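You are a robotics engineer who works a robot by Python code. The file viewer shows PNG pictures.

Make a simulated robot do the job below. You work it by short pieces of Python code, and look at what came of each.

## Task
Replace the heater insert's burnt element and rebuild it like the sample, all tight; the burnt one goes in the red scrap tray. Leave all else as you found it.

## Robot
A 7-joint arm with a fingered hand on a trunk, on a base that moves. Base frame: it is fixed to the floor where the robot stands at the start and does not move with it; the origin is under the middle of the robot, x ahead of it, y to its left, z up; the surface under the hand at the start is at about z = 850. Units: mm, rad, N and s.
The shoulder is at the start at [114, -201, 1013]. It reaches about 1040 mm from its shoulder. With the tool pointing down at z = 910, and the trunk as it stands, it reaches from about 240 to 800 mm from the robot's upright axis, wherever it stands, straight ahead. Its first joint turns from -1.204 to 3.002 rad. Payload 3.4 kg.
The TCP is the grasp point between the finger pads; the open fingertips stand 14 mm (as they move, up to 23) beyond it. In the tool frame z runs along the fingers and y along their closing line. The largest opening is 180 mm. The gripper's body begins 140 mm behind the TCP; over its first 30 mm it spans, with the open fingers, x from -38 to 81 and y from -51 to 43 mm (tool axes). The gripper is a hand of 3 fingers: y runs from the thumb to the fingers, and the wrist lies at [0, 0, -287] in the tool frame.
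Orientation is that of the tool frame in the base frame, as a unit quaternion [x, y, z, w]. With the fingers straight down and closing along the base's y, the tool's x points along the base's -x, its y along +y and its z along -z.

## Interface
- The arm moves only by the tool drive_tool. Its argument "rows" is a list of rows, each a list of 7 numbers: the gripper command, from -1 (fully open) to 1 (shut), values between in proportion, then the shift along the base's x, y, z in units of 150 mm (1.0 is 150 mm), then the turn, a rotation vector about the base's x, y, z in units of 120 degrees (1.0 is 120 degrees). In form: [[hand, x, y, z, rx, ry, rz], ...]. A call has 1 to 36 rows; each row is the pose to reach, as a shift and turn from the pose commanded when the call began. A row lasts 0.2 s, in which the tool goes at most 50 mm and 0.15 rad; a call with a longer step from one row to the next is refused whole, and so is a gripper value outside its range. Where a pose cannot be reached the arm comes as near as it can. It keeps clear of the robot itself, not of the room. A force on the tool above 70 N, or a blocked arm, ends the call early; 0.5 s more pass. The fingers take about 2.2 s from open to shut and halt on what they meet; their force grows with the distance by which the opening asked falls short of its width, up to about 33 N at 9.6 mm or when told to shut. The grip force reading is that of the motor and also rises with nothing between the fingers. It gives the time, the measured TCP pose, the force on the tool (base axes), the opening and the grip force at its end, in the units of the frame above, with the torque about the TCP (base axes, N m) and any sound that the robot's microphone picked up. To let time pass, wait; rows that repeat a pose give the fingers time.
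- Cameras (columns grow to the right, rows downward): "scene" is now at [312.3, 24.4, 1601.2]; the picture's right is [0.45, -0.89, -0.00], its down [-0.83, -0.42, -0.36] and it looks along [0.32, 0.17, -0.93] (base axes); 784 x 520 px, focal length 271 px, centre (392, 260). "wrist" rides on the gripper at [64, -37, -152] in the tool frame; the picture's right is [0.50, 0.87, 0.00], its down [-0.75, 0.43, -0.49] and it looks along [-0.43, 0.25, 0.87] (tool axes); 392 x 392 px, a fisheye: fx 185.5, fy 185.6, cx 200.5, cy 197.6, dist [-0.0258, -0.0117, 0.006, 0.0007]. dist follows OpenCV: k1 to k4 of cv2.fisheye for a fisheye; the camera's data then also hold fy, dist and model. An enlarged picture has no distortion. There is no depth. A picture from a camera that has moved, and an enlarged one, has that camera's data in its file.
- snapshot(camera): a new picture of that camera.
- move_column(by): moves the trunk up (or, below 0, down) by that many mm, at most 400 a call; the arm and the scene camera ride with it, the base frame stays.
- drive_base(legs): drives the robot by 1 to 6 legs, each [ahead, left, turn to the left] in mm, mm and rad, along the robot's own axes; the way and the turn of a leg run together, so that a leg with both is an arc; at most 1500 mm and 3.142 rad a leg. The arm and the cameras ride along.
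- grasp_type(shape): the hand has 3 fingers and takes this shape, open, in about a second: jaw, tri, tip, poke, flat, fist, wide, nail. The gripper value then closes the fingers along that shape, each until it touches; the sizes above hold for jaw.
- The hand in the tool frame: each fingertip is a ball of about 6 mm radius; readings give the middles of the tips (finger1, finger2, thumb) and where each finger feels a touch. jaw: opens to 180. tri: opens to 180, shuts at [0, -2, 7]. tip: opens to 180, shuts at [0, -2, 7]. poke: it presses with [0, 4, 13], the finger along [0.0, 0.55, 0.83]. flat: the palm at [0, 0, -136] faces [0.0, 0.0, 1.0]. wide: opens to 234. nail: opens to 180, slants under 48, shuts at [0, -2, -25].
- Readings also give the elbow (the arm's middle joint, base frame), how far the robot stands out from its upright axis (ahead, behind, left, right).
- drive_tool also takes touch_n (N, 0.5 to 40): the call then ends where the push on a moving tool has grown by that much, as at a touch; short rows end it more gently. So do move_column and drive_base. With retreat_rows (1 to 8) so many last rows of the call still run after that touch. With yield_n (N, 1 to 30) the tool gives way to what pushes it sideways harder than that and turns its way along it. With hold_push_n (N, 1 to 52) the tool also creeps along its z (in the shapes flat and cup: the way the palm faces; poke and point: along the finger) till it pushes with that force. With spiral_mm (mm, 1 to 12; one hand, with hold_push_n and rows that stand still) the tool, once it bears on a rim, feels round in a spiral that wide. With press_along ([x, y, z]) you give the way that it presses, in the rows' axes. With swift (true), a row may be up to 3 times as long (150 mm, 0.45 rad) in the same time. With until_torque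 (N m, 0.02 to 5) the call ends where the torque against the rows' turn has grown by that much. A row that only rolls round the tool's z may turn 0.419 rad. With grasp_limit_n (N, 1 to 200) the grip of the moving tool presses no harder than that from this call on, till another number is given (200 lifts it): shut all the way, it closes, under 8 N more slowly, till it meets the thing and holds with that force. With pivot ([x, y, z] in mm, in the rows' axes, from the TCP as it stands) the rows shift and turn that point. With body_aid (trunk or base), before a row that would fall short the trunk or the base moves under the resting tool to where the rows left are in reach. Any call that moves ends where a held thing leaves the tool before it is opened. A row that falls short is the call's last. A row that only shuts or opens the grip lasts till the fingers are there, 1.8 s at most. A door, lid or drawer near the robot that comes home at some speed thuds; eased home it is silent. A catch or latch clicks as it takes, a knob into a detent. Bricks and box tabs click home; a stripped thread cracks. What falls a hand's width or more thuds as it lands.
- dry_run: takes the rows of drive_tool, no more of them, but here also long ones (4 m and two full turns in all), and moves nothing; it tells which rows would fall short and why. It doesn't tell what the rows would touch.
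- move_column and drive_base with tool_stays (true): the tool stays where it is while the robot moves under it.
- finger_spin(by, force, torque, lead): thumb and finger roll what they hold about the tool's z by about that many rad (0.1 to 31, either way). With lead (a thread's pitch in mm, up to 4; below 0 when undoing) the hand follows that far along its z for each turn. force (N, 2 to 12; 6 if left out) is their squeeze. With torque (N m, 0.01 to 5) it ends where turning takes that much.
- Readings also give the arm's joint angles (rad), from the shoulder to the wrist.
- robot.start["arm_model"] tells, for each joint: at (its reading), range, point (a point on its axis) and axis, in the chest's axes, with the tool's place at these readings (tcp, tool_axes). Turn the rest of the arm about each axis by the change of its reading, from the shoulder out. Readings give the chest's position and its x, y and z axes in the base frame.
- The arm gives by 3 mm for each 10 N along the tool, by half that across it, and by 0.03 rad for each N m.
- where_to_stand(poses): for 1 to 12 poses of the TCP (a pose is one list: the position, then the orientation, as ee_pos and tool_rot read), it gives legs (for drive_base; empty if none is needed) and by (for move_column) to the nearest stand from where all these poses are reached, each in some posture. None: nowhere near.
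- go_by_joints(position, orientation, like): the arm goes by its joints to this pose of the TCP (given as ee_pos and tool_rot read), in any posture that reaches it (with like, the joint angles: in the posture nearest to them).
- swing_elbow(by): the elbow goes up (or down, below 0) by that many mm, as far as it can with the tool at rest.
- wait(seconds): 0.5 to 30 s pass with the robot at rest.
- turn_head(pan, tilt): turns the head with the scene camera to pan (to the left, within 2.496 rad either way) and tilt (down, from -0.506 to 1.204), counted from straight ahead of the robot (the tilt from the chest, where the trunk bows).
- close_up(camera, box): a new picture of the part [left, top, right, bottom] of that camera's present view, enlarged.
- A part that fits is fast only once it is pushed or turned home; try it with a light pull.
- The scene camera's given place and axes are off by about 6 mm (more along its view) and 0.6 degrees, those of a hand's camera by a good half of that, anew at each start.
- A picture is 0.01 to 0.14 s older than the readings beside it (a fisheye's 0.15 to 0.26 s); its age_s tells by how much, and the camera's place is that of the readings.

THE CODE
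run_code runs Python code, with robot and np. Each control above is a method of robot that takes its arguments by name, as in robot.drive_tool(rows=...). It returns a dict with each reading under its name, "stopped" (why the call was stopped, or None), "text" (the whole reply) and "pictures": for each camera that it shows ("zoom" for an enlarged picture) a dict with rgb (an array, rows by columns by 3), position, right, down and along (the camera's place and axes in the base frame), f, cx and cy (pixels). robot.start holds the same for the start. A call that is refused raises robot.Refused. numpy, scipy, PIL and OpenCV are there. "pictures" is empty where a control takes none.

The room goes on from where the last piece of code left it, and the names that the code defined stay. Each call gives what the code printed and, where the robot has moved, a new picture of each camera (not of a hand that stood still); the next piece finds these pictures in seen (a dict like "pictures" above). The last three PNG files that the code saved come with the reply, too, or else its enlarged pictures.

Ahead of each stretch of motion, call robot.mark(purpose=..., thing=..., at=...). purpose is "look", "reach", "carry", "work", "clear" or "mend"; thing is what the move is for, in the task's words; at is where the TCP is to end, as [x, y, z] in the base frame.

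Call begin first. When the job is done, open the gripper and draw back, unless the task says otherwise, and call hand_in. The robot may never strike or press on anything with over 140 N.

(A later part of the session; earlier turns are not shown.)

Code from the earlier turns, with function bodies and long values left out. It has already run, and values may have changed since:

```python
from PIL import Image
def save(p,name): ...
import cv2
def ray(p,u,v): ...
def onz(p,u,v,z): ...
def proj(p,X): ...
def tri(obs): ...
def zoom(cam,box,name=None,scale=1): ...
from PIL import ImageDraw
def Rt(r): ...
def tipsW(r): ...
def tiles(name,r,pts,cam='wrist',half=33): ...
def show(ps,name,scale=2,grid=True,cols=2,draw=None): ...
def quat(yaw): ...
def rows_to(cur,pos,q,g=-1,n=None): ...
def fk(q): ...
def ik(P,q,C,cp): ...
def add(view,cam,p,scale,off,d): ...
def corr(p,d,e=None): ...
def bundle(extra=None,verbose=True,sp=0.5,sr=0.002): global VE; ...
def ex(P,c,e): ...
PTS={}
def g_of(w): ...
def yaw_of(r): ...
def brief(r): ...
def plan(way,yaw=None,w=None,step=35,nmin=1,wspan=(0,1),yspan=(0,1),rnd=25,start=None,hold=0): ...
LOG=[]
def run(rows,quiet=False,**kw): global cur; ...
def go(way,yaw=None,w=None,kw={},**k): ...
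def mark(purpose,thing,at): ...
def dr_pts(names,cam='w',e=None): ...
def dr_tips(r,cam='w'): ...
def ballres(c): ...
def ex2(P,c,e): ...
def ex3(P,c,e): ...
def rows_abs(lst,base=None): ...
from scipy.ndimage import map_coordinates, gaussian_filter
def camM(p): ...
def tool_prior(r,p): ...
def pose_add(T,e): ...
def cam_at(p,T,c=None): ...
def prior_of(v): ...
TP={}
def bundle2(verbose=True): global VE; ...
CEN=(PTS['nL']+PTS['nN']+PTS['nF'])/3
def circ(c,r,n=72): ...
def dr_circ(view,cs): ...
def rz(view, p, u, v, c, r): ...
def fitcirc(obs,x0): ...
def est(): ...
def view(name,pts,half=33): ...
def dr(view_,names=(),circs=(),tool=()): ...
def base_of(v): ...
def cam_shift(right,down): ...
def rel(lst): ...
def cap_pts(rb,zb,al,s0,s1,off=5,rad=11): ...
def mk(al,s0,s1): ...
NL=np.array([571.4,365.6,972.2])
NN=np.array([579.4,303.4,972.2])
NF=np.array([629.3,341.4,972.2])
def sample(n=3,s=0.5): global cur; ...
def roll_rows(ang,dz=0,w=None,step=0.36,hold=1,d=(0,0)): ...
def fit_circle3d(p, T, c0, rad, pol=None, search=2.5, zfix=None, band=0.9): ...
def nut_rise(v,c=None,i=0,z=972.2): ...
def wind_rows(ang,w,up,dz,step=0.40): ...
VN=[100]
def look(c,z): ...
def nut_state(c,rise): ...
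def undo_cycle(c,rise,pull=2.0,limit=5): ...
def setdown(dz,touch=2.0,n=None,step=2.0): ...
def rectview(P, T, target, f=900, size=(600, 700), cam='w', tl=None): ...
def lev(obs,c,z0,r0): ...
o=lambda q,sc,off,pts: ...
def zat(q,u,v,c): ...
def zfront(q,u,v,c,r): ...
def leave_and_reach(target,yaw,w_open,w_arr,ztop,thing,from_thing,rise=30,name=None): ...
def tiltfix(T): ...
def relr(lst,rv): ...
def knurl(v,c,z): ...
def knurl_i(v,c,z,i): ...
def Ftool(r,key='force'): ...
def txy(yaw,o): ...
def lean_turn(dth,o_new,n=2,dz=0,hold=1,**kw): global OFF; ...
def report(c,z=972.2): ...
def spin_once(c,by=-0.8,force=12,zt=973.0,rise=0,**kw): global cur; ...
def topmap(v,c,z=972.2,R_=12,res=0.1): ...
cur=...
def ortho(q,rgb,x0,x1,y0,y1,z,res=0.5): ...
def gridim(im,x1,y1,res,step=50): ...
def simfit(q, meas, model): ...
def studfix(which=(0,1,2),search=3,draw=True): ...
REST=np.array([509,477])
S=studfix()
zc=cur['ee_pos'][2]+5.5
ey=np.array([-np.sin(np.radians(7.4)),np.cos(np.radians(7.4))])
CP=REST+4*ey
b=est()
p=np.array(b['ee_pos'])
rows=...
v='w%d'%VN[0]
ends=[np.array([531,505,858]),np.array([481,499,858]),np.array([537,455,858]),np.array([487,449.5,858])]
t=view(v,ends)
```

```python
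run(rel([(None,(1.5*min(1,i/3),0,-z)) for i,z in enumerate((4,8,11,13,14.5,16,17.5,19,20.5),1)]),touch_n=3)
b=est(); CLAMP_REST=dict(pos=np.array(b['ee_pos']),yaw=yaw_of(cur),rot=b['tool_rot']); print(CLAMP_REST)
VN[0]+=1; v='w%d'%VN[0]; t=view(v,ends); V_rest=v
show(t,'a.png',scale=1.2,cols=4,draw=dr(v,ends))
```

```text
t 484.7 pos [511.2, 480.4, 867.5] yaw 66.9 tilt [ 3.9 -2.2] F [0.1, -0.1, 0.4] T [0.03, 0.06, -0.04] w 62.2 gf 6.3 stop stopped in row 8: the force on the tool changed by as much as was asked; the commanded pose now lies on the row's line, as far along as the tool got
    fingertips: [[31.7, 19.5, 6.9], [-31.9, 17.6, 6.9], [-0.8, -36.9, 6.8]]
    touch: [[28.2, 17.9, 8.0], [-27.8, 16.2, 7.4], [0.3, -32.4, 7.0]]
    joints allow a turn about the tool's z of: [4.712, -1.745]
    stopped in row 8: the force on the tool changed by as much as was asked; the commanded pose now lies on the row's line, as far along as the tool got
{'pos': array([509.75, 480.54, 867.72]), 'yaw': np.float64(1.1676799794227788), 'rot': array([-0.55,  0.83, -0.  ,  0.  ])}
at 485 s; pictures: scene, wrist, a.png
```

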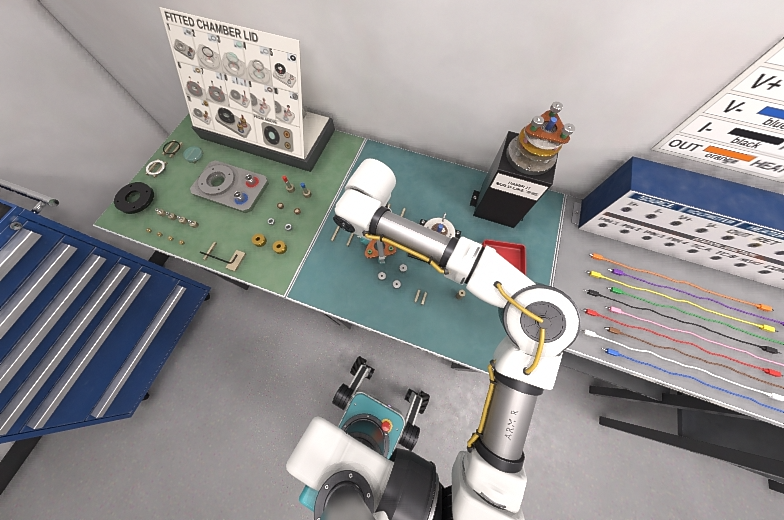

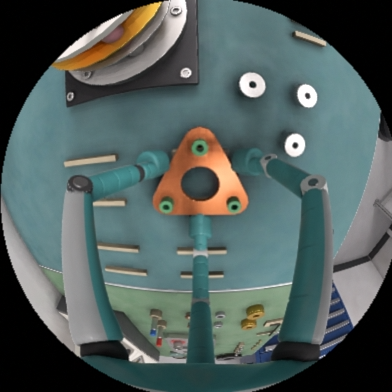

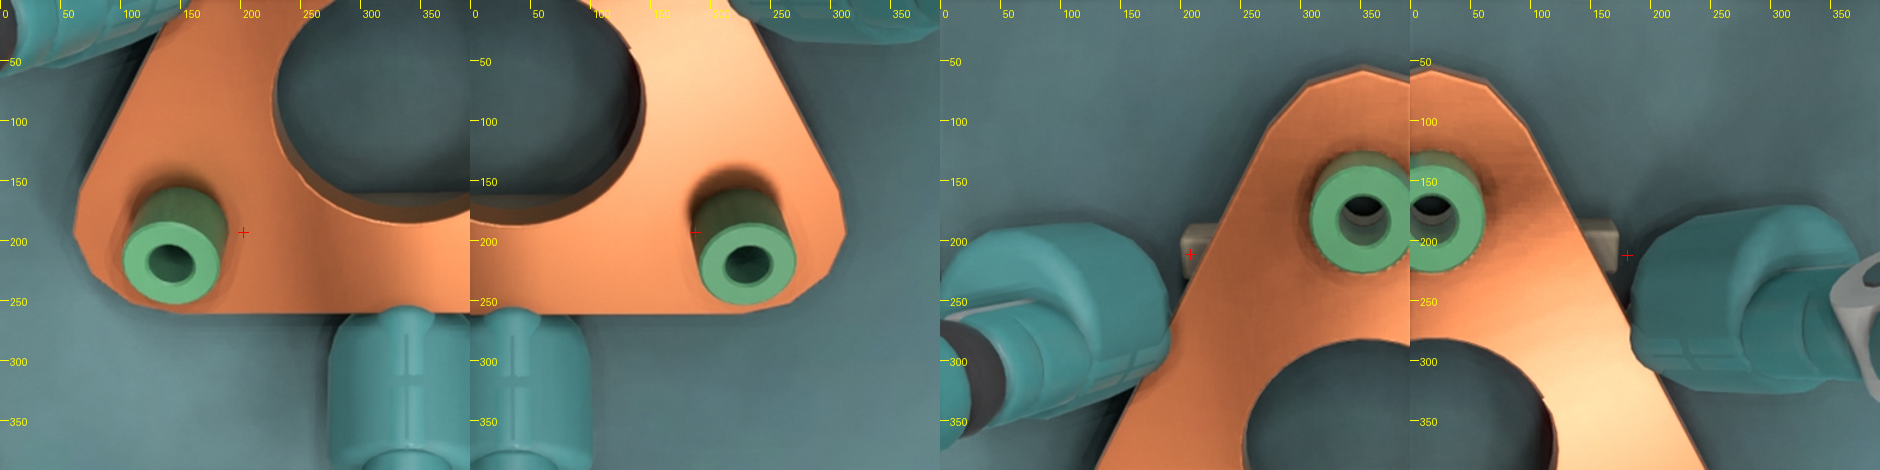

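```python
b=est(); p=np.array(b['ee_pos'])
mark('clear','orange clamp plate',p+[0,0,40]); run(rel([(68,(0,0,0)),(75,(0,0,0))]),quiet=True)
mark('reach','blue probe',[*CEN[:2],963])
rows=plan([[*p[:2],1015],[*CEN[:2],1020],[*CEN[:2],992]],np.radians(37.5),32,rnd=45,wspan=(.3,.85),yspan=(.2,.9),start=b,hold=1); print(len(rows)); run(rows)
S=studfix(); v=S['v']
pts=[np.array([*CEN[:2],945])+22*np.array([np.cos(a),np.sin(a),0]) for a in np.radians([247.4,7.4,127.4])]+[np.array([*CEN[:2],950])]
t=view(v+'b',pts); TP[v+'b']=(S['pos'],TP[v+'b'][1])
zs=zoom('scene',[408,205,468,265]); 
show(t,'a.png',scale=2,cols=2,draw=dr(v+'b',[],[(np.array([*CEN[:2],944.5]),22)])); show([zs],'b.png',scale=1.5)
```

```text
14
t 489.1 pos [594.1, 336.9, 990.9] yaw 37.8 tilt [1.9 0.6] F [-0.8, 0.0, 0.6] T [-0.04, -0.02, -0.01] w 31.7 gf 0.0 stop None
    fingertips: [[19.5, 11.3, 7.2], [-18.4, 10.6, 7.9], [-0.7, -23.7, 7.2]]
    joints allow a turn about the tool's z of: [4.363, -2.094]
   stud 0 [ 0.   -1.75] r 1.45 s 100
   stud 1 [-0.04 -0.41] r 1.47 s 100
   stud 2 [-1.05 -1.16] r 1.48 s 93
  tool at [593.23 336.74 994.78] rel CEN [-0.12 -0.01] dyaw -0.09 res 0.05 prior [593.4 337.  991.4]
at 489 s; pictures: scene, wrist, a.png, b.png
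```

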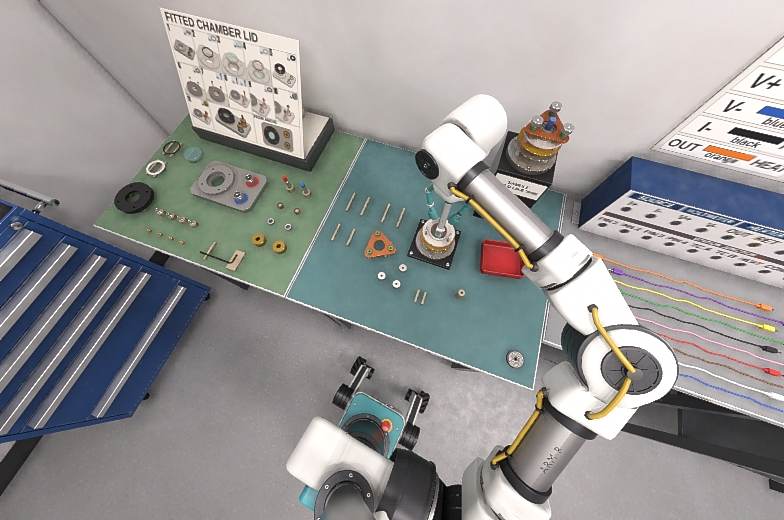

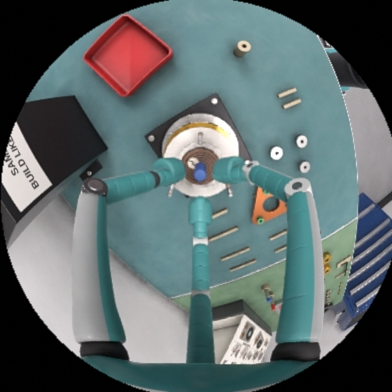

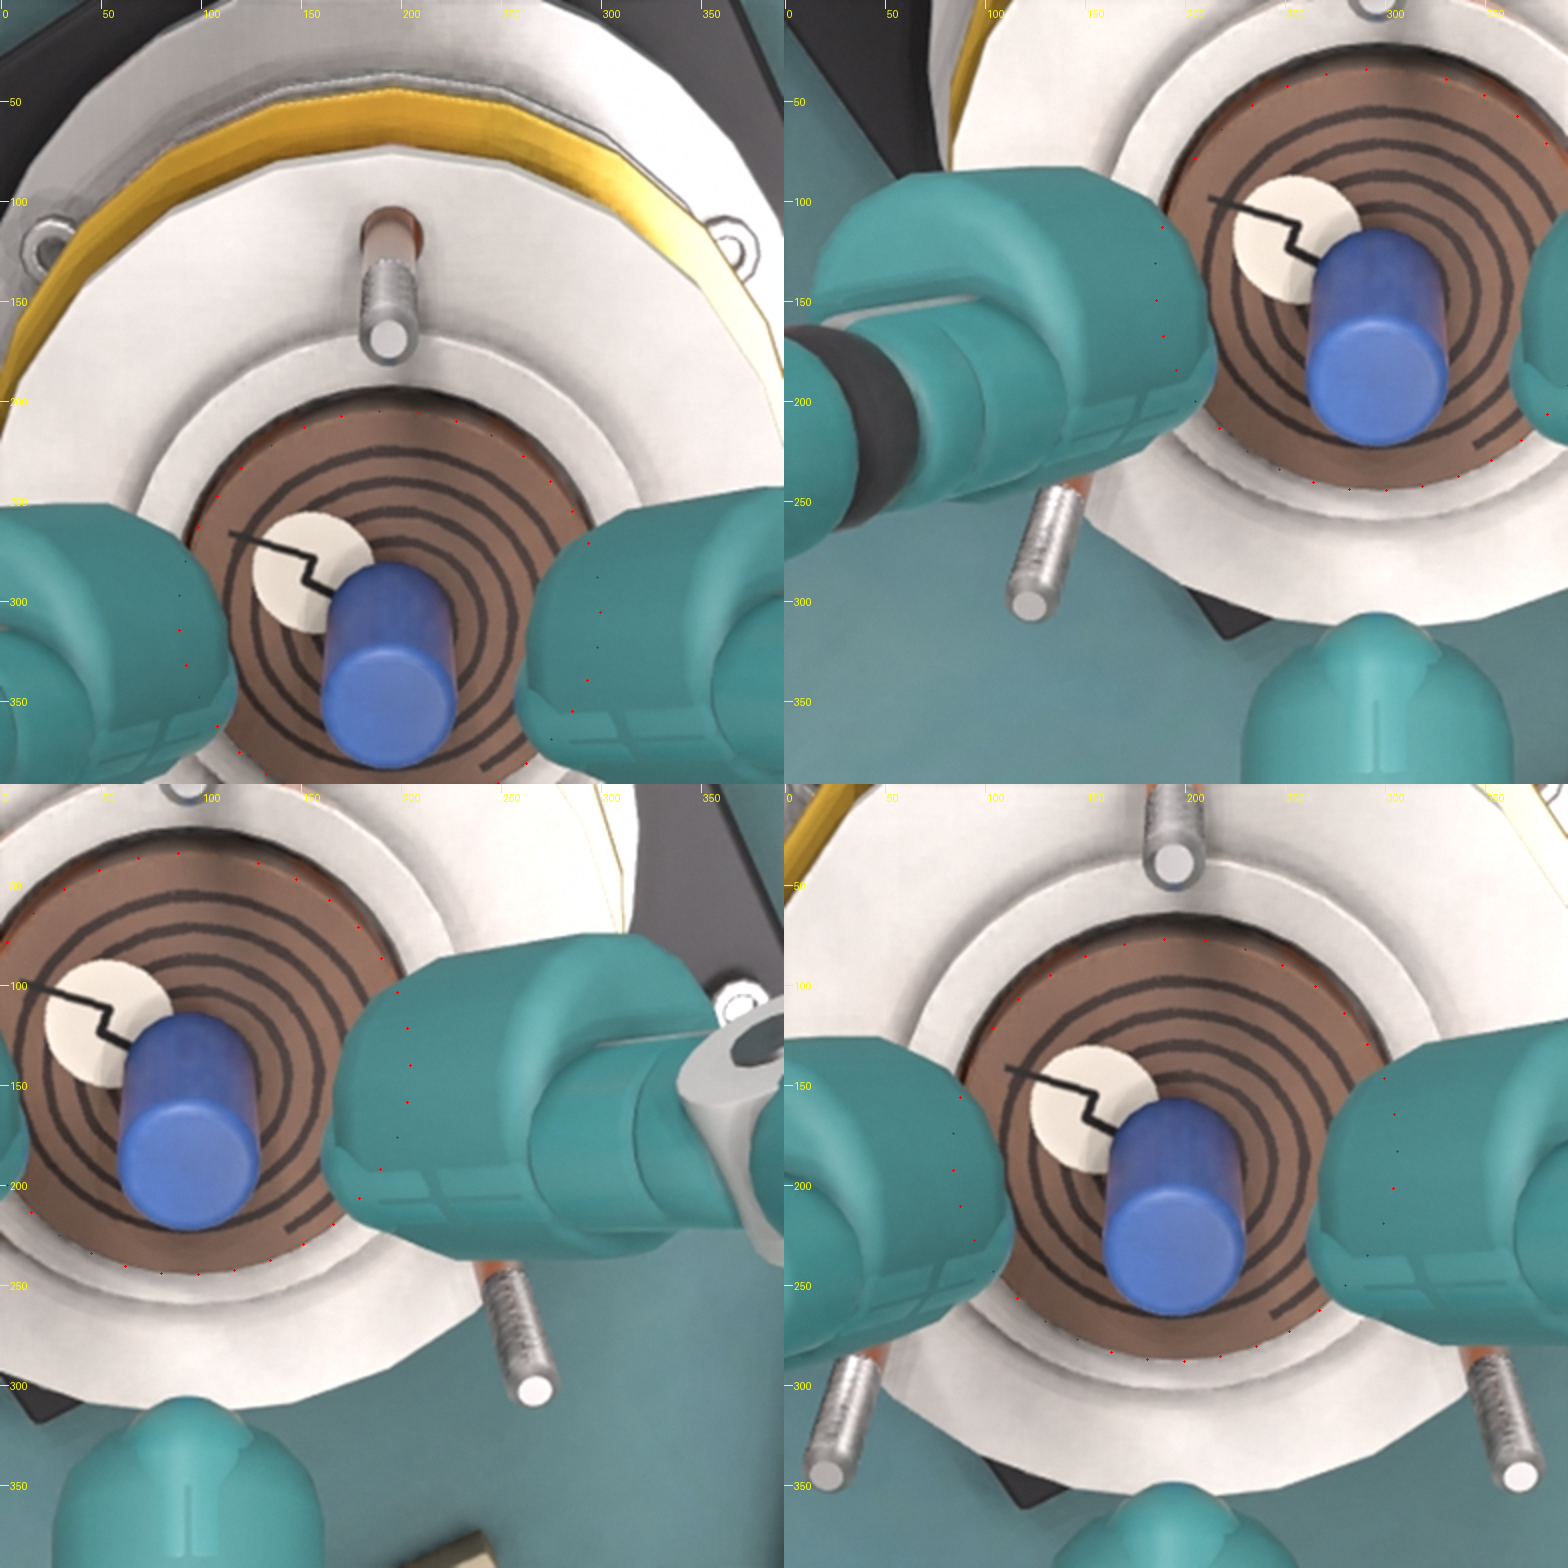

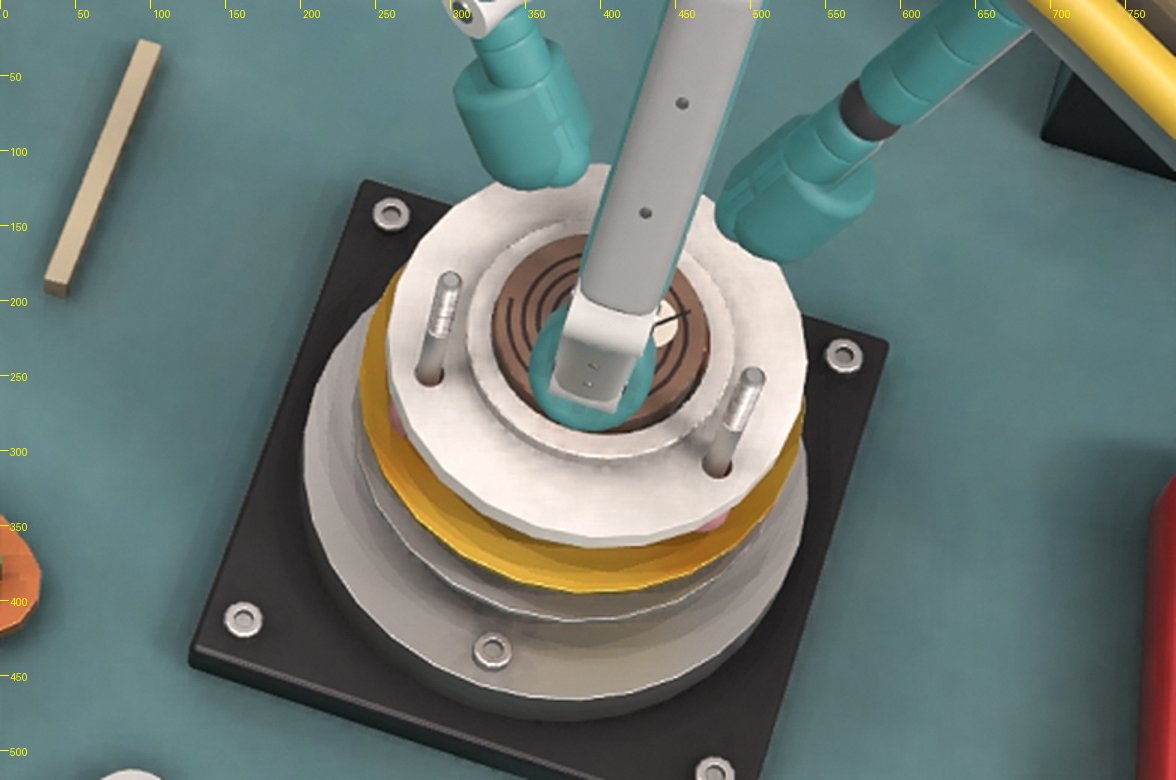

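```python
for k in range(2): S=studfix()
v=S['v']; t=view(v+'b',pts); TP[v+'b']=(S['pos'],TP[v+'b'][1]); Tm=TP[v+'b']
def mosaic(t,T,c,R_,z,res=0.08):
    xs=np.arange(-R_,R_,res); X,Y=np.meshgrid(xs,-xs); a=yaw_of(cur)
    er=np.array([np.cos(a+2*np.pi/3),np.sin(a+2*np.pi/3),0]); ed=np.array([np.cos(a+np.pi/6),np.sin(a+np.pi/6),0])
    P=np.array([*c[:2],z])+X.ravel()[:,None]*er-Y.ravel()[:,None]*ed; acc=np.zeros((*X.shape,3)); W=np.zeros(X.shape)
    for p in t:
        q=cam_at(p,T); u=proj(q,P).reshape(*X.shape,2).astype(np.float32)-.5; h,w=p['rgb'].shape[:2]
        ww=np.clip(np.minimum(np.minimum(u[...,0],w-1-u[...,0]),np.minimum(u[...,1],h-1-u[...,1])),0,20)
        acc+=cv2.remap(p['rgb'],u[...,0],u[...,1],cv2.INTER_CUBIC)*ww[...,None]; W+=ww
    return (acc/np.maximum(W,1e-6)[...,None]).astype(np.uint8),er,ed
im,er,ed=mosaic(t,Tm,CEN,50,944.5)
q=cam_at(t[0],Tm); print('cam',q['position'],'right',(q['position']-[*CEN[:2],0])@er,'down',(q['position']-[*CEN[:2],0])@ed)
I=Image.fromarray(im); d=ImageDraw.Draw(I)
for k in range(-50,50,5):
    d.line([620,(k+50)/.08,630,(k+50)/.08],fill='red'); d.text((632,(k+50)/.08-5),str(k),fill='red'); d.line([(k+50)/.08,620,(k+50)/.08,630],fill='red')
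I.save('a.png')
g=im.astype(float).mean(2)
for col in (-6,):
    pr=g[:,int((50+col)/.08)-3:int((50+col)/.08)+4].mean(1); dg=np.gradient(gaussian_filter(pr,1.5))
    print(col,[(round(i*.08-50,2),round(dg[i],1)) for i in range(2,len(dg)-2) if abs(dg[i])>1.5 and abs(dg[i])>=abs(dg[i-1]) and abs(dg[i])>abs(dg[i+1])])
```

```text
stud 0 [ 0.   -1.75] r 1.45 s 100
   stud 1 [-0.05 -0.41] r 1.46 s 100
   stud 2 [-1.06 -1.15] r 1.47 s 93
  tool at [593.24 336.73 994.78] rel CEN [-0.12 -0.01] dyaw -0.09 res 0.04 prior [593.4 337.  991.4]
   stud 0 [ 0.   -1.75] r 1.45 s 100
   stud 1 [-0.05 -0.35] r 1.52 s 99
   stud 2 [-1.05 -1.19] r 1.45 s 92
  tool at [593.22 336.69 994.86] rel CEN [-0.13 -0.05] dyaw -0.06 res 0.07 prior [593.4 337.  991.4]
cam [ 565.38  268.93 1142.04] right 0.2890261011189615 down -73.35093784843745
-6 [(-47.92, np.float64(-2.2)), (-47.36, np.float64(-2.3)), (-46.72, np.float64(-2.2)), (-46.32, np.float64(-3.0)), (-45.84, np.float64(21.8)), (-45.12, np.float64(8.8)), (-44.64, np.float64(-2.6)), (-30.56, np.float64(-2.4)), (-30.08, np.float64(-2.1)), (-28.88, np.float64(9.7)), (-23.6, np.float64(-23.2)), (-22.08, np.float64(4.0)), (-21.2, np.float64(5.3)), (-17.28, np.float64(-7.5)), (-16.08, np.float64(6.9)), (-13.84, np.float64(-7.1)), (-12.72, np.float64(6.7)), (-11.52, np.float64(20.4)), (-5.28, np.float64(-2.2)), (-3.68, np.float64(-19.9)), (-2.64, np.float64(9.5)), (-2.0, np.float64(-3.0)), (14.08, np.float64(-2.3)), (15.2, np.float64(-6.0)), (16.16, np.float64(7.9)), (20.96, np.float64(7.2)), (21.92, np.float64(2.5)), (22.56, np.float64(2.8)), (24.64, np.float64(-9.0)), (25.2, np.float64(2.8)), (26.64, np.float64(3.1)), (37.92, np.float64(-17.2)), (38.64, np.float64(2.7))]
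at 489 s; pictures: a.png
```

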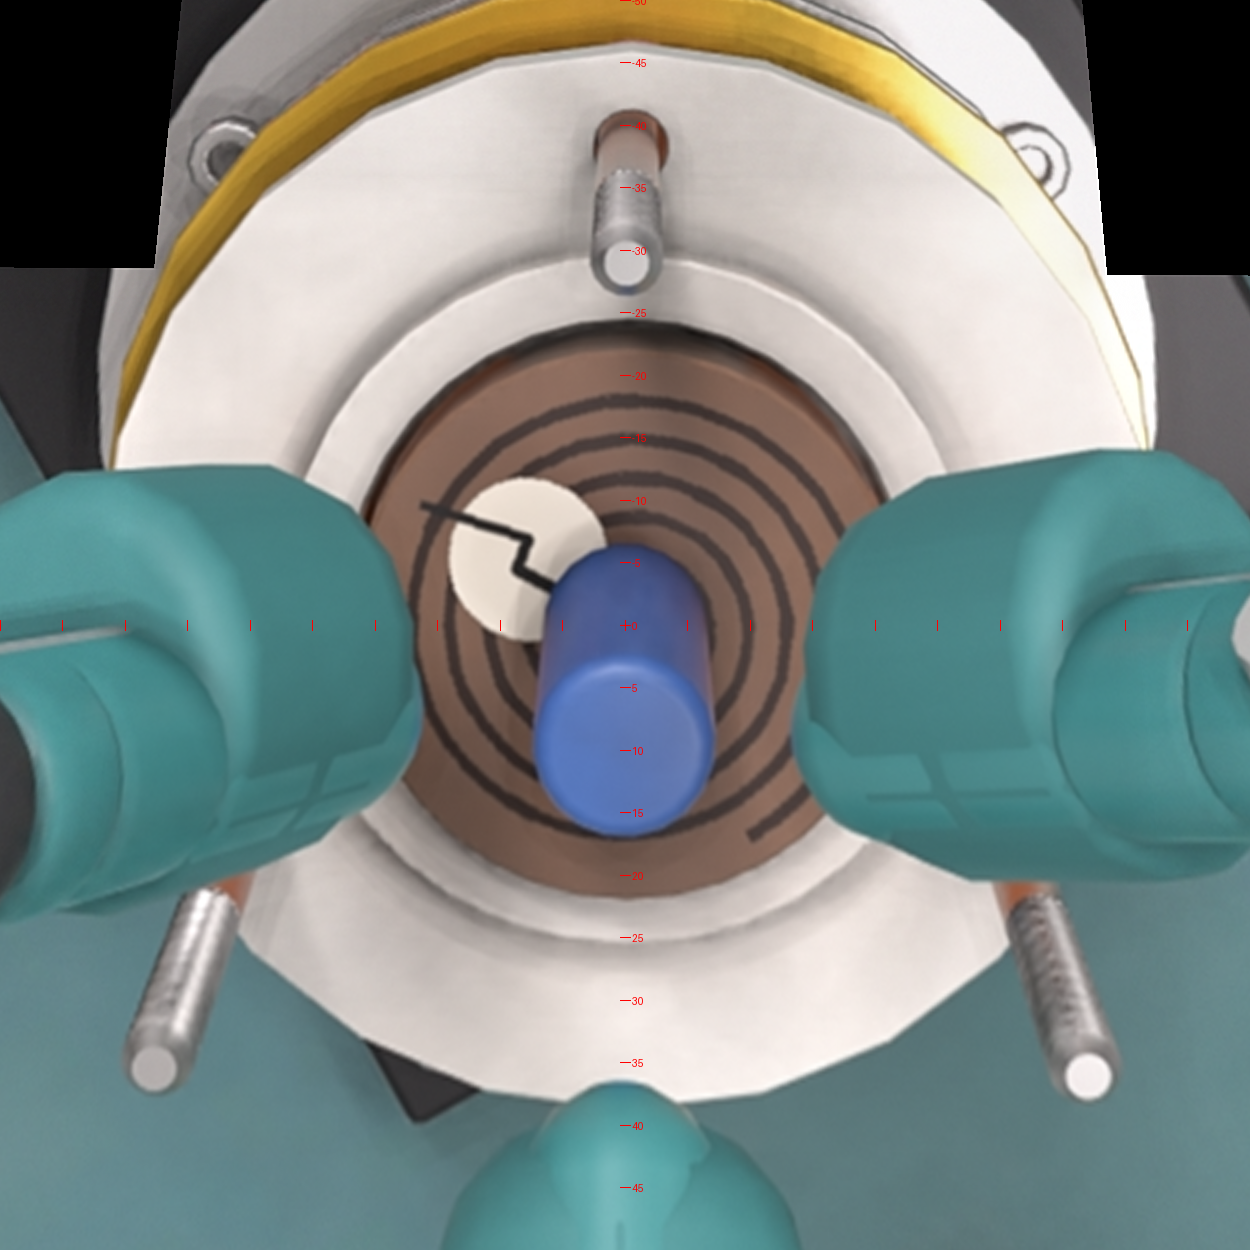

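```python
for i,r in enumerate(LOG[:48]):
    ft=np.array(r['fingertips'])
    print(i,r['t'],r.get('shape'),r['ee_pos'],'y%.0f'%np.degrees(yaw_of(r)),'F',r['force'],'M',r.get('mean force'),'w',r['width'],'gf',r['gripper_force'],'r',np.hypot(*ft[:,:2].T).round(1),'z',ft[:,2],'touch' if r.get('touch') else '',(r['stopped'] or '')[:20])
```

```text
0 6.7 tip [567.7, 366.4, 1015.8] y-22 F [-0.4, 0.7, -0.3] M None w 37.2 gf 0.0 r [24.8 25.7 25.6] z [8.  7.  7.4]  
1 8.2 tip [568.2, 365.8, 982.4] y-22 F [-1.1, -1.3, 11.3] M None w 25.3 gf 0.1 r [18.9 12.7 19.8] z [7.4 4.3 8.4] touch 
2 9.8 tip [569.9, 365.6, 982.9] y-23 F [0.9, 0.4, 10.9] M [1.08, 0.23, 11.81] w 13.4 gf 2.9 r [10.6  8.1  8.4] z [6.1 4.5 5.7] touch 
3 11.5 tip [571.6, 367.1, 973.3] y-23 F [-0.5, 0.2, 0.6] M None w 34.6 gf 0.0 r [23.7 25.1 24.9] z [7.3 7.9 8. ]  
4 12.9 tip [570.8, 365.3, 973.6] y-23 F [1.2, -0.5, -0.6] M [1.22, -0.37, -0.03] w 19.4 gf 5.2 r [15.6 16.  13.9] z [7.3 6.8 6.4] touch 
5 53.0 tip [573.4, 360.4, 988.4] y19 F [-0.2, 0.1, 0.4] M [0.07, -1.06, 1.16] w 1.5 gf 7.6 r [7.9 0.9 6.9] z [5.3 6.3 6.5]  the grip shut on not
6 55.6 tip [593.0, 336.4, 968.9] y37 F [0.9, -0.2, 0.7] M None w 28.0 gf 0.0 r [20.6 20.5 20.2] z [7.1 7.3 7.2]  
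7 57.3 tip [593.6, 335.8, 976.2] y37 F [-1.4, -0.8, 15.0] M [-0.51, -1.23, 6.65] w 8.0 gf 7.4 r [4.9 8.7 4.1] z [5.  6.2 5. ]  
8 58.6 tip [593.5, 335.5, 977.9] y37 F [2.4, 0.0, 4.2] M None w 6.5 gf 8.4 r [3.2 4.7 4.1] z [5.1 4.5 5. ]  stopped in row 5: th
9 60.3 tip [593.6, 336.3, 964.2] y37 F [0.7, 0.7, -0.5] M None w 27.0 gf 0.0 r [19.  19.9 19.5] z [7.4 6.8 7.2]  
10 62.3 tip [592.7, 335.1, 965.7] y37 F [-0.1, 0.6, 7.0] M [-0.11, 0.2, 3.67] w 10.9 gf 3.3 r [ 9.2 10.7  9.8] z [5.6 7.2 5.6]  
11 64.1 tip [591.6, 334.5, 989.1] y37 F [-1.0, -0.2, 0.4] M None w 9.7 gf 0.0 r [ 9.9 10.1 10.2] z [7.6 7.1 7.2]  stopped in row 7: th
12 65.7 tip [594.4, 336.1, 966.8] y37 F [0.0, -0.1, 0.1] M None w 21.7 gf 0.3 r [16.6 16.8 17.1] z [7.2 6.9 6.8]  
13 67.5 tip [594.2, 334.6, 972.6] y37 F [1.7, -3.4, 6.1] M [-0.41, -2.25, 9.57] w 0.0 gf 3.5 r [ 6.9 11.9  5.9] z [7.2 8.3 7.1] touch 
14 69.2 tip [594.7, 337.3, 985.3] y37 F [-0.7, 0.7, 0.1] M None w 0.0 gf 3.8 r [6.8 6.5 3.8] z [6.2 5.6 3.7]  
15 70.4 tip [592.7, 335.4, 1007.0] y38 F [0.1, -0.3, -1.2] M None w 38.9 gf 0.0 r [25.8 25.6 26. ] z [6.2 6.7 7.7]  
16 74.0 nail [592.4, 335.3, 1007.0] y38 F [-0.1, 0.1, 0.3] M [-0.04, 0.21, 0.03] w 23.6 gf 0.0 r [17.7 17.3 18.1] z [-25.2 -25.5 -24.7]  
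17 75.5 nail [592.9, 337.5, 947.0] y37 F [-0.9, 0.4, 0.1] M None w 23.4 gf 0.0 r [17.7 17.3 18.1] z [-25.2 -25.5 -24.7]  
18 77.6 nail [593.1, 334.5, 929.7] y37 F [1.1, -1.7, 4.6] M None w 23.9 gf 0.0 r [17.7 17.3 18.1] z [-25.2 -25.5 -24.7]  
19 78.6 nail [593.1, 335.8, 931.5] y37 F [0.5, 0.9, 0.7] M None w 15.8 gf 4.0 r [11.8 12.6 12.5] z [-27.6 -26.  -25.5]  stopped in row 2: th
20 80.6 nail [591.5, 335.3, 945.1] y37 F [0.3, 1.6, 1.4] M None w 8.3 gf 3.2 r [ 9.8 11.1  8.6] z [-26.  -25.5 -26.5] touch 
21 81.8 nail [594.0, 335.4, 931.6] y37 F [-0.1, -0.1, -0.3] M None w 21.1 gf 0.1 r [17.7 17.2 17.2] z [-25.8 -24.8 -23.7]  
22 84.0 nail [592.4, 334.6, 933.8] y37 F [-2.5, -2.2, 11.0] M [-0.58, -0.73, 4.56] w 9.3 gf 6.9 r [ 8.8 11.8  7.4] z [-26.8 -26.5 -26.8]  
23 85.0 nail [592.2, 335.7, 937.7] y37 F [-4.0, -3.1, 13.3] M [-3.18, -1.76, 9.7] w 9.3 gf 6.8 r [ 8.8 11.8  7.4] z [-26.8 -26.5 -26.8]  
24 85.9 nail [592.3, 334.9, 941.5] y37 F [-1.4, 1.0, 10.2] M [-1.31, -1.31, 11.29] w 9.3 gf 6.6 r [ 8.8 11.8  6.6] z [-26.8 -26.5 -28.6]  
25 86.8 nail [593.3, 335.1, 943.7] y37 F [-1.6, 0.3, 14.3] M [-1.14, 0.76, 11.8] w 8.9 gf 7.1 r [ 8.8 11.2  6.6] z [-26.8 -27.1 -28.6]  
26 88.0 nail [593.7, 335.5, 932.8] y38 F [-0.3, 0.0, -1.0] M None w 21.2 gf 0.0 r [17.5 16.5 17.4] z [-25.2 -25.2 -24.9]  
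27 89.3 nail [593.2, 335.3, 934.2] y38 F [0.1, 0.2, 2.6] M [0.05, 0.23, 1.5] w 11.1 gf 1.6 r [11.3 11.   9.9] z [-25.  -25.1 -26.2]  
28 90.1 nail [593.4, 335.1, 940.6] y38 F [-0.7, 0.9, 2.0] M None w 11.0 gf 2.1 r [10.7 11.   9.9] z [-24.6 -25.1 -26.2]  
29 93.9 nail [572.9, 366.2, 1004.3] y-30 F [-1.3, -0.5, 0.1] M None w 38.6 gf 0.0 r [26.4 25.5 25.4] z [-24.9 -25.  -25.2]  
30 99.1 tip [570.7, 365.2, 998.1] y-143 F [0.3, -0.5, -0.1] M None w 35.2 gf 0.0 r [23.6 24.2 23.8] z [6.4 7.5 7.4]  
31 101.9 tip [573.1, 365.7, 983.0] y-143 F [-0.7, -1.0, 16.3] M [-0.15, -1.35, 9.27] w 15.7 gf 5.3 r [10.7  4.9  9.4] z [5.1 2.7 4.8] touch 
32 103.7 tip [571.3, 366.7, 974.3] y-143 F [0.0, -0.3, 0.8] M None w 36.0 gf 0.1 r [23.7 23.5 24.1] z [7.  6.1 7.1]  
33 105.6 tip [571.6, 366.7, 974.5] y-143 F [-1.2, -2.8, 10.1] M [0.38, -1.92, 3.59] w 20.3 gf 18.1 r [ 9.9 11.2 10.3] z [4.4 4.7 4.4]  
34 107.2 tip [573.1, 365.2, 976.4] y-143 F [-0.9, -2.4, 18.0] M [0.3, -2.3, 7.51] w 18.9 gf 4.7 r [11.7 13.5 12.2] z [6.5 5.8 6.9]  
35 111.1 tip [572.2, 365.7, 972.0] y-143 F [-0.7, 0.1, -0.3] M None w 27.6 gf 0.0 r [20.9 19.2 21.5] z [7.  6.7 7. ]  
36 112.1 tip [573.4, 367.0, 973.5] y-143 F [0.8, -1.4, 4.8] M [0.51, -0.84, 2.01] w 17.8 gf 2.0 r [14.2 16.1 13.8] z [6.9 6.8 7.7]  
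37 116.9 tip [571.5, 366.4, 971.8] y97 F [0.1, 0.5, -0.7] M None w 19.1 gf 1.6 r [15.8 15.9 15.8] z [7.1 6.7 7. ] touch 
38 118.7 tip [571.4, 365.5, 974.0] y145 F [-0.5, 0.4, -2.6] M [-0.56, 0.1, -2.25] w 18.7 gf 2.3 r [15.8 15.9 15.8] z [6.8 6.7 7. ] touch 
39 122.8 tip [572.0, 365.3, 972.5] y-143 F [-0.2, 0.2, 0.9] M None w 17.8 gf 1.9 r [15.6 16.6 15.8] z [7.6 7.8 7. ] touch 
40 123.9 tip [571.8, 365.2, 972.4] y-143 F [-1.3, -0.5, -0.3] M [-1.3, 0.21, -0.16] w 17.5 gf 5.2 r [15.6 15.5 14.1] z [7.6 7.6 6.8] touch 
41 126.0 tip [572.1, 365.5, 972.3] y-132 F [-3.1, -0.5, -1.0] M None w 17.8 gf 7.0 r [14.2 15.3 14.1] z [6.6 6.5 6.8] touch 
42 127.0 tip [571.9, 365.1, 972.2] y-121 F [-2.9, -0.1, -0.6] M None w 18.1 gf 6.7 r [14.5 13.6 14.1] z [7.  7.4 6.8] touch 
43 128.0 tip [570.8, 365.0, 971.3] y-110 F [-1.8, -1.5, -0.7] M None w 18.7 gf 7.4 r [15.  15.7 14.1] z [7.1 7.5 6.8] touch 
44 131.8 tip [573.2, 366.4, 972.8] y145 F [1.2, 0.4, 0.3] M None w 13.8 gf 1.1 r [11.9 12.9 12.2] z [7.  6.8 7. ] touch 
45 134.3 tip [572.4, 366.0, 975.8] y145 F [1.1, 0.2, -0.5] M [0.58, -0.04, -0.55] w 13.9 gf 0.6 r [13.5 12.8 12.7] z [6.9 7.4 6.6] touch 
46 138.9 tip [571.2, 364.7, 973.5] y-165 F [0.4, -0.5, -0.6] M None w 27.7 gf 0.1 r [20.3 19.7 21. ] z [6.3 7.4 7.6]  
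47 139.9 tip [571.0, 365.2, 973.1] y-165 F [1.1, -0.7, -0.7] M None w 20.5 gf 3.8 r [14.7 14.9 14.7] z [7.2 7.1 6.7] touch
at 489 s; pictures: none, as the robot has not moved
```

```python
dz=962-993
run(relr([(28,(0,0,dz*.25))],(0,0,-0.10))+relr([(25,(0,0,dz*.55))],(0,0,-0.22))+relr([(22,(0,0,dz*.85))],(0,0,-0.34))+relr([(20,(0,0,dz)),(20,(0,0,dz)),(20,(0,0,dz))],(0,0,-0.42)))
S=studfix(); v=S['v']; t=view(v+'b',[np.array([*CEN[:2],960])]); TP[v+'b']=(S['pos'],TP[v+'b'][1])
show(t,'a.png',scale=2,cols=2,draw=dr(v+'b',[],[(np.array([*CEN[:2],969.2]),6.2)]))
```

```text
t 490.7 pos [593.6, 336.5, 961.6] yaw 13.4 tilt [-0.2  2. ] F [-0.4, -0.5, 0.4] T [0.02, 0.01, 0.02] w 20.0 gf 0.0 stop None
    mean force: [-0.28, 0.17, -0.31]
    fingertips: [[15.4, 7.7, 7.2], [-14.1, 9.1, 7.5], [-0.3, -17.1, 7.5]]
    joints allow a turn about the tool's z of: [4.014, -2.443]
   stud 0 [0.63 0.94] r 1.58 s 97
   stud 1 [0.73 0.42] r 1.51 s 76
   stud 2 [-2.17 -1.75] r 1.61 s 81
  tool at [593.01 335.47 964.9 ] rel CEN [-0.34 -1.28] dyaw 1.09 res 1.36 prior [593.9 336.5 961.8]
at 491 s; pictures: scene, wrist, a.png
```

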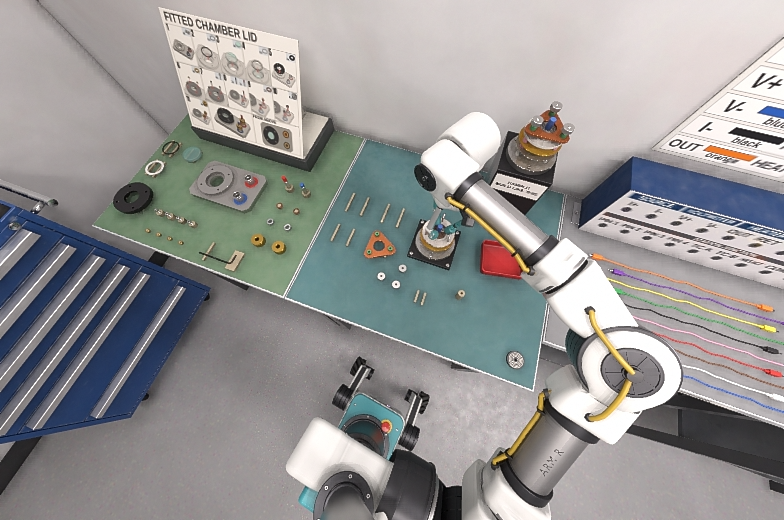

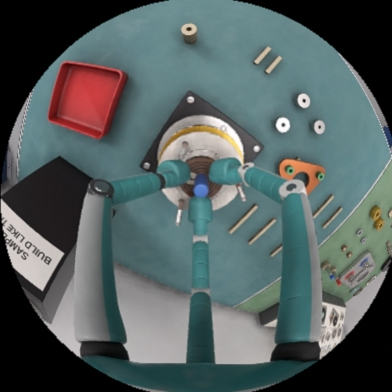

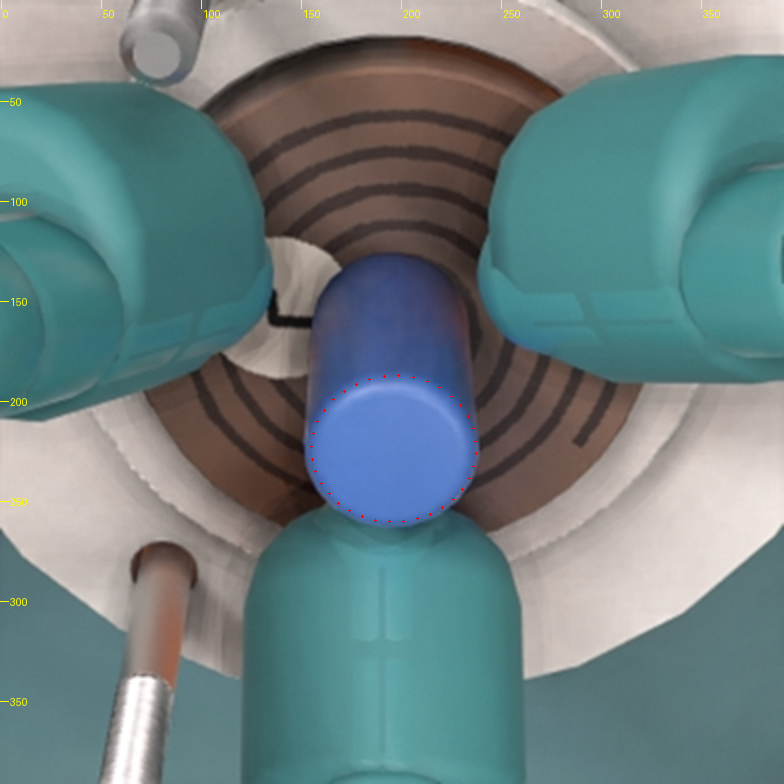

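```python
mark('work','blue probe',[*CEN[:2],975])
zs_=[0.3,0.9,1.6,2.4,3.2,4.0,5.0,6.2,7.6,9.0]
rows=[[g_of(6),0,0.6/150,z/150,0,0,np.radians(50)*(i+1)/len(zs_)/(2*np.pi/3)] for i,z in enumerate(zs_)]
rows=[[float(x) for x in r_] for r_ in rows]
run(rows,grasp_limit_n=3)
VN[0]+=1; v='w%d'%VN[0]; t=view(v,[np.array([*CEN[:2],962])])
show(t,'a.png',scale=2,cols=2,draw=dr(v,[],[(np.array([*CEN[:2],969.2]),6.2)]))
```

```text
t 493.4 pos [594.5, 336.9, 970.4] yaw 63.4 tilt [ 1.1 -1.7] F [-0.7, 0.5, -5.6] T [0.03, -0.03, -0.01] w 9.8 gf 3.3 stop None
    fingertips: [[9.6, 5.6, 8.5], [-9.0, 6.0, 6.9], [-0.3, -11.5, 6.9]]
    touch: [[6.6, 3.0, 8.0], [-4.8, 3.1, 7.1], [0.3, -5.9, 6.8]]
    joints allow a turn about the tool's z of: [4.887, -1.571]
at 493 s; pictures: scene, wrist, a.png
```

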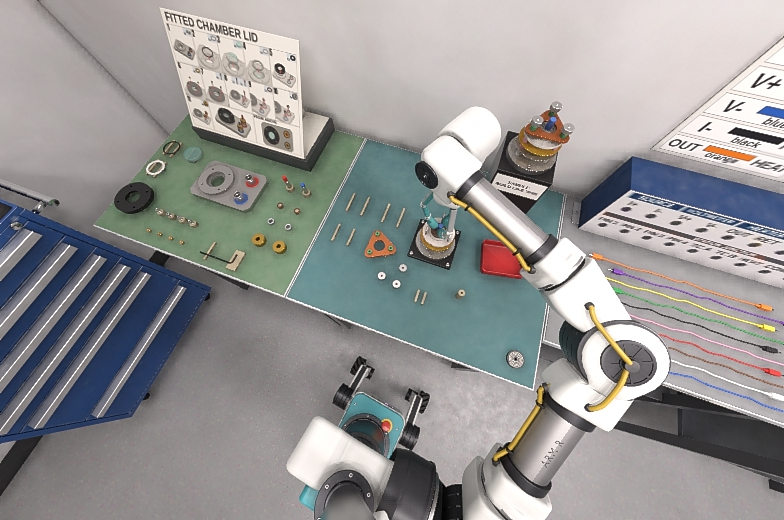

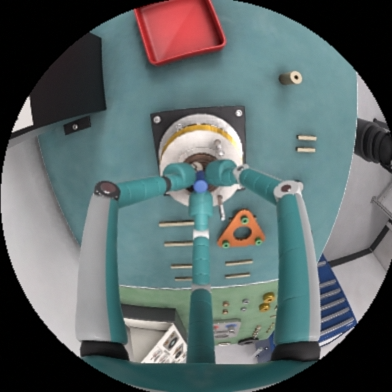

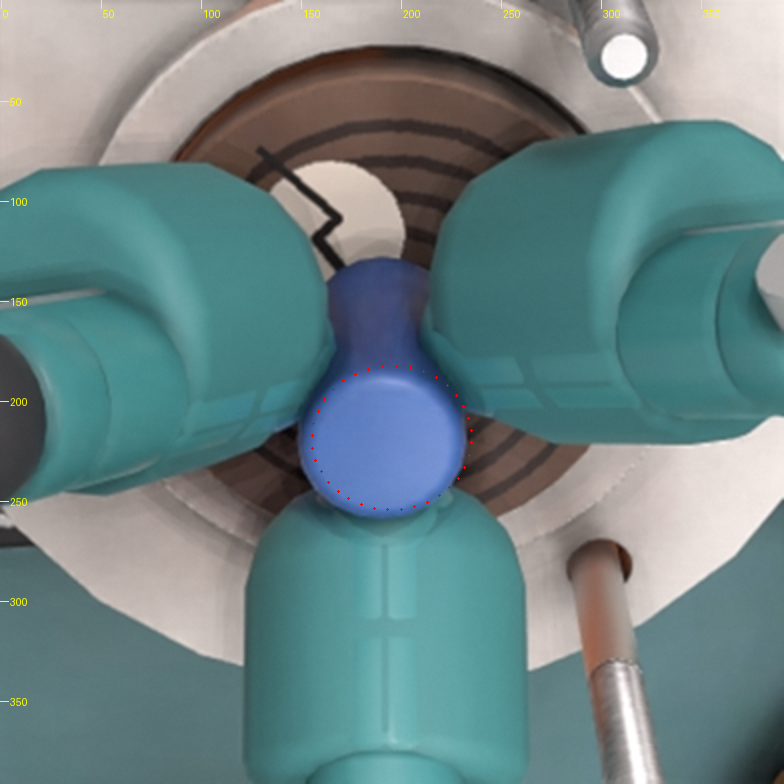

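```python
rows=relr([(0,(0,0,0)),(0,(0,0,0.3))],(0,0,0))
for i,z in enumerate([1,2,3,4,5]): rows+=relr([(0,(-0.3,0,z))],(0,0,-0.05*(i+1)))
run(rows,grasp_limit_n=9)
VN[0]+=1; v='w%d'%VN[0]; t=view(v,[np.array([*CEN[:2],965])])
show(t,'a.png',scale=2,cols=2,draw=dr(v,[],[(np.array([*CEN[:2],969.2]),6.2)]))
```

```text
t 495.3 pos [594.6, 337.5, 974.7] yaw 49.4 tilt [-4.5  0.1] F [0.1, -0.2, -6.5] T [0.01, 0.0, 0.02] w 8.5 gf 9.0 stop None
    fingertips: [[9.6, 4.9, 7.0], [-9.3, 4.6, 7.3], [0.6, -10.1, 7.1]]
    touch: [[6.0, 3.3, 6.9], [-5.5, 3.5, 7.4], [-0.1, -5.2, 6.6]]
    joints allow a turn about the tool's z of: [4.538, -1.92]
at 495 s; pictures: scene, wrist, a.png
```

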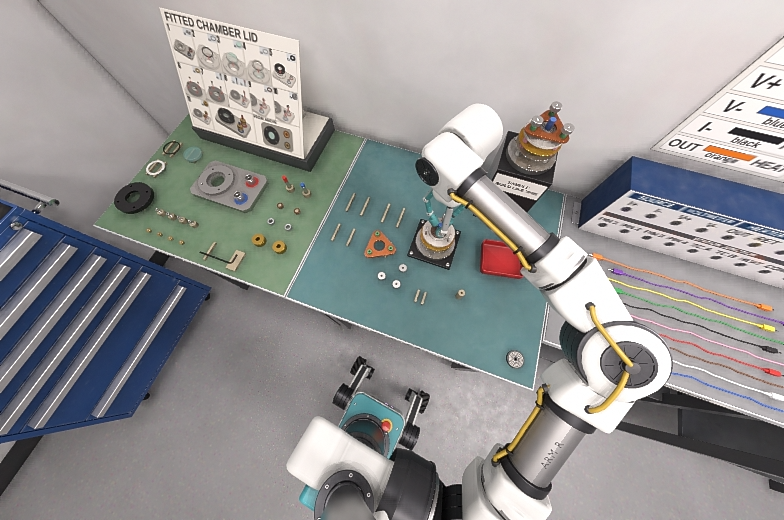

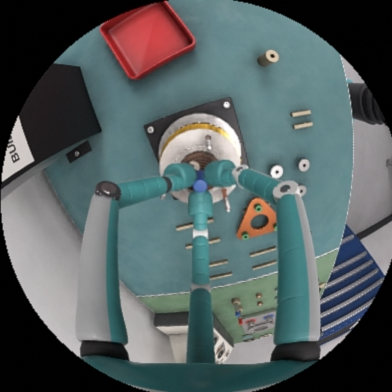

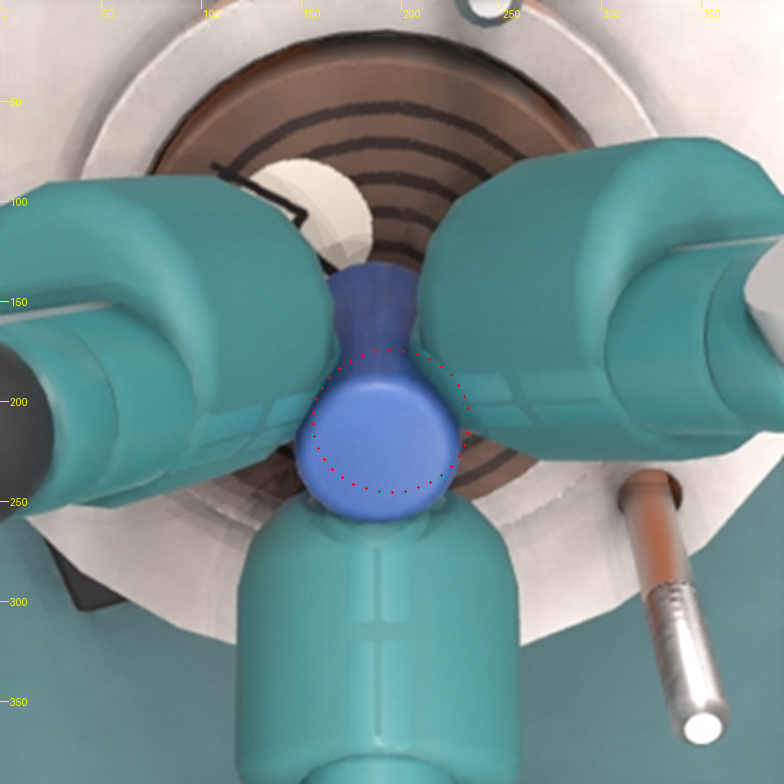

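```python
mark('carry','blue probe',[*PTS['hold'][:2],915])
run(rel([(None,(-0.8,-0.5,z)) for z in (1.5,4,7,10,13,16,19,19)]))
VN[0]+=1; v='w%d'%VN[0]; t=view(v,[np.array([*CEN[:2],970])])
zs=zoom('scene',[418,210,458,250])
show(t,'a.png',scale=2,cols=2); show([zs],'b.png',scale=1.5)
```

```text
t 497.2 pos [592.3, 335.6, 992.5] yaw 49.3 tilt [-4.5  0.1] F [-0.1, 0.8, -6.9] T [0.07, -0.01, -0.01] w 8.6 gf 9.3 stop None
    fingertips: [[9.6, 4.9, 7.0], [-9.3, 4.6, 7.3], [0.6, -10.1, 7.1]]
    touch: [[5.8, 2.7, 6.8], [-5.0, 2.9, 6.8], [-0.6, -6.0, 7.0]]
    joints allow a turn about the tool's z of: [4.538, -1.745]
at 497 s; pictures: scene, wrist, a.png, b.png
```

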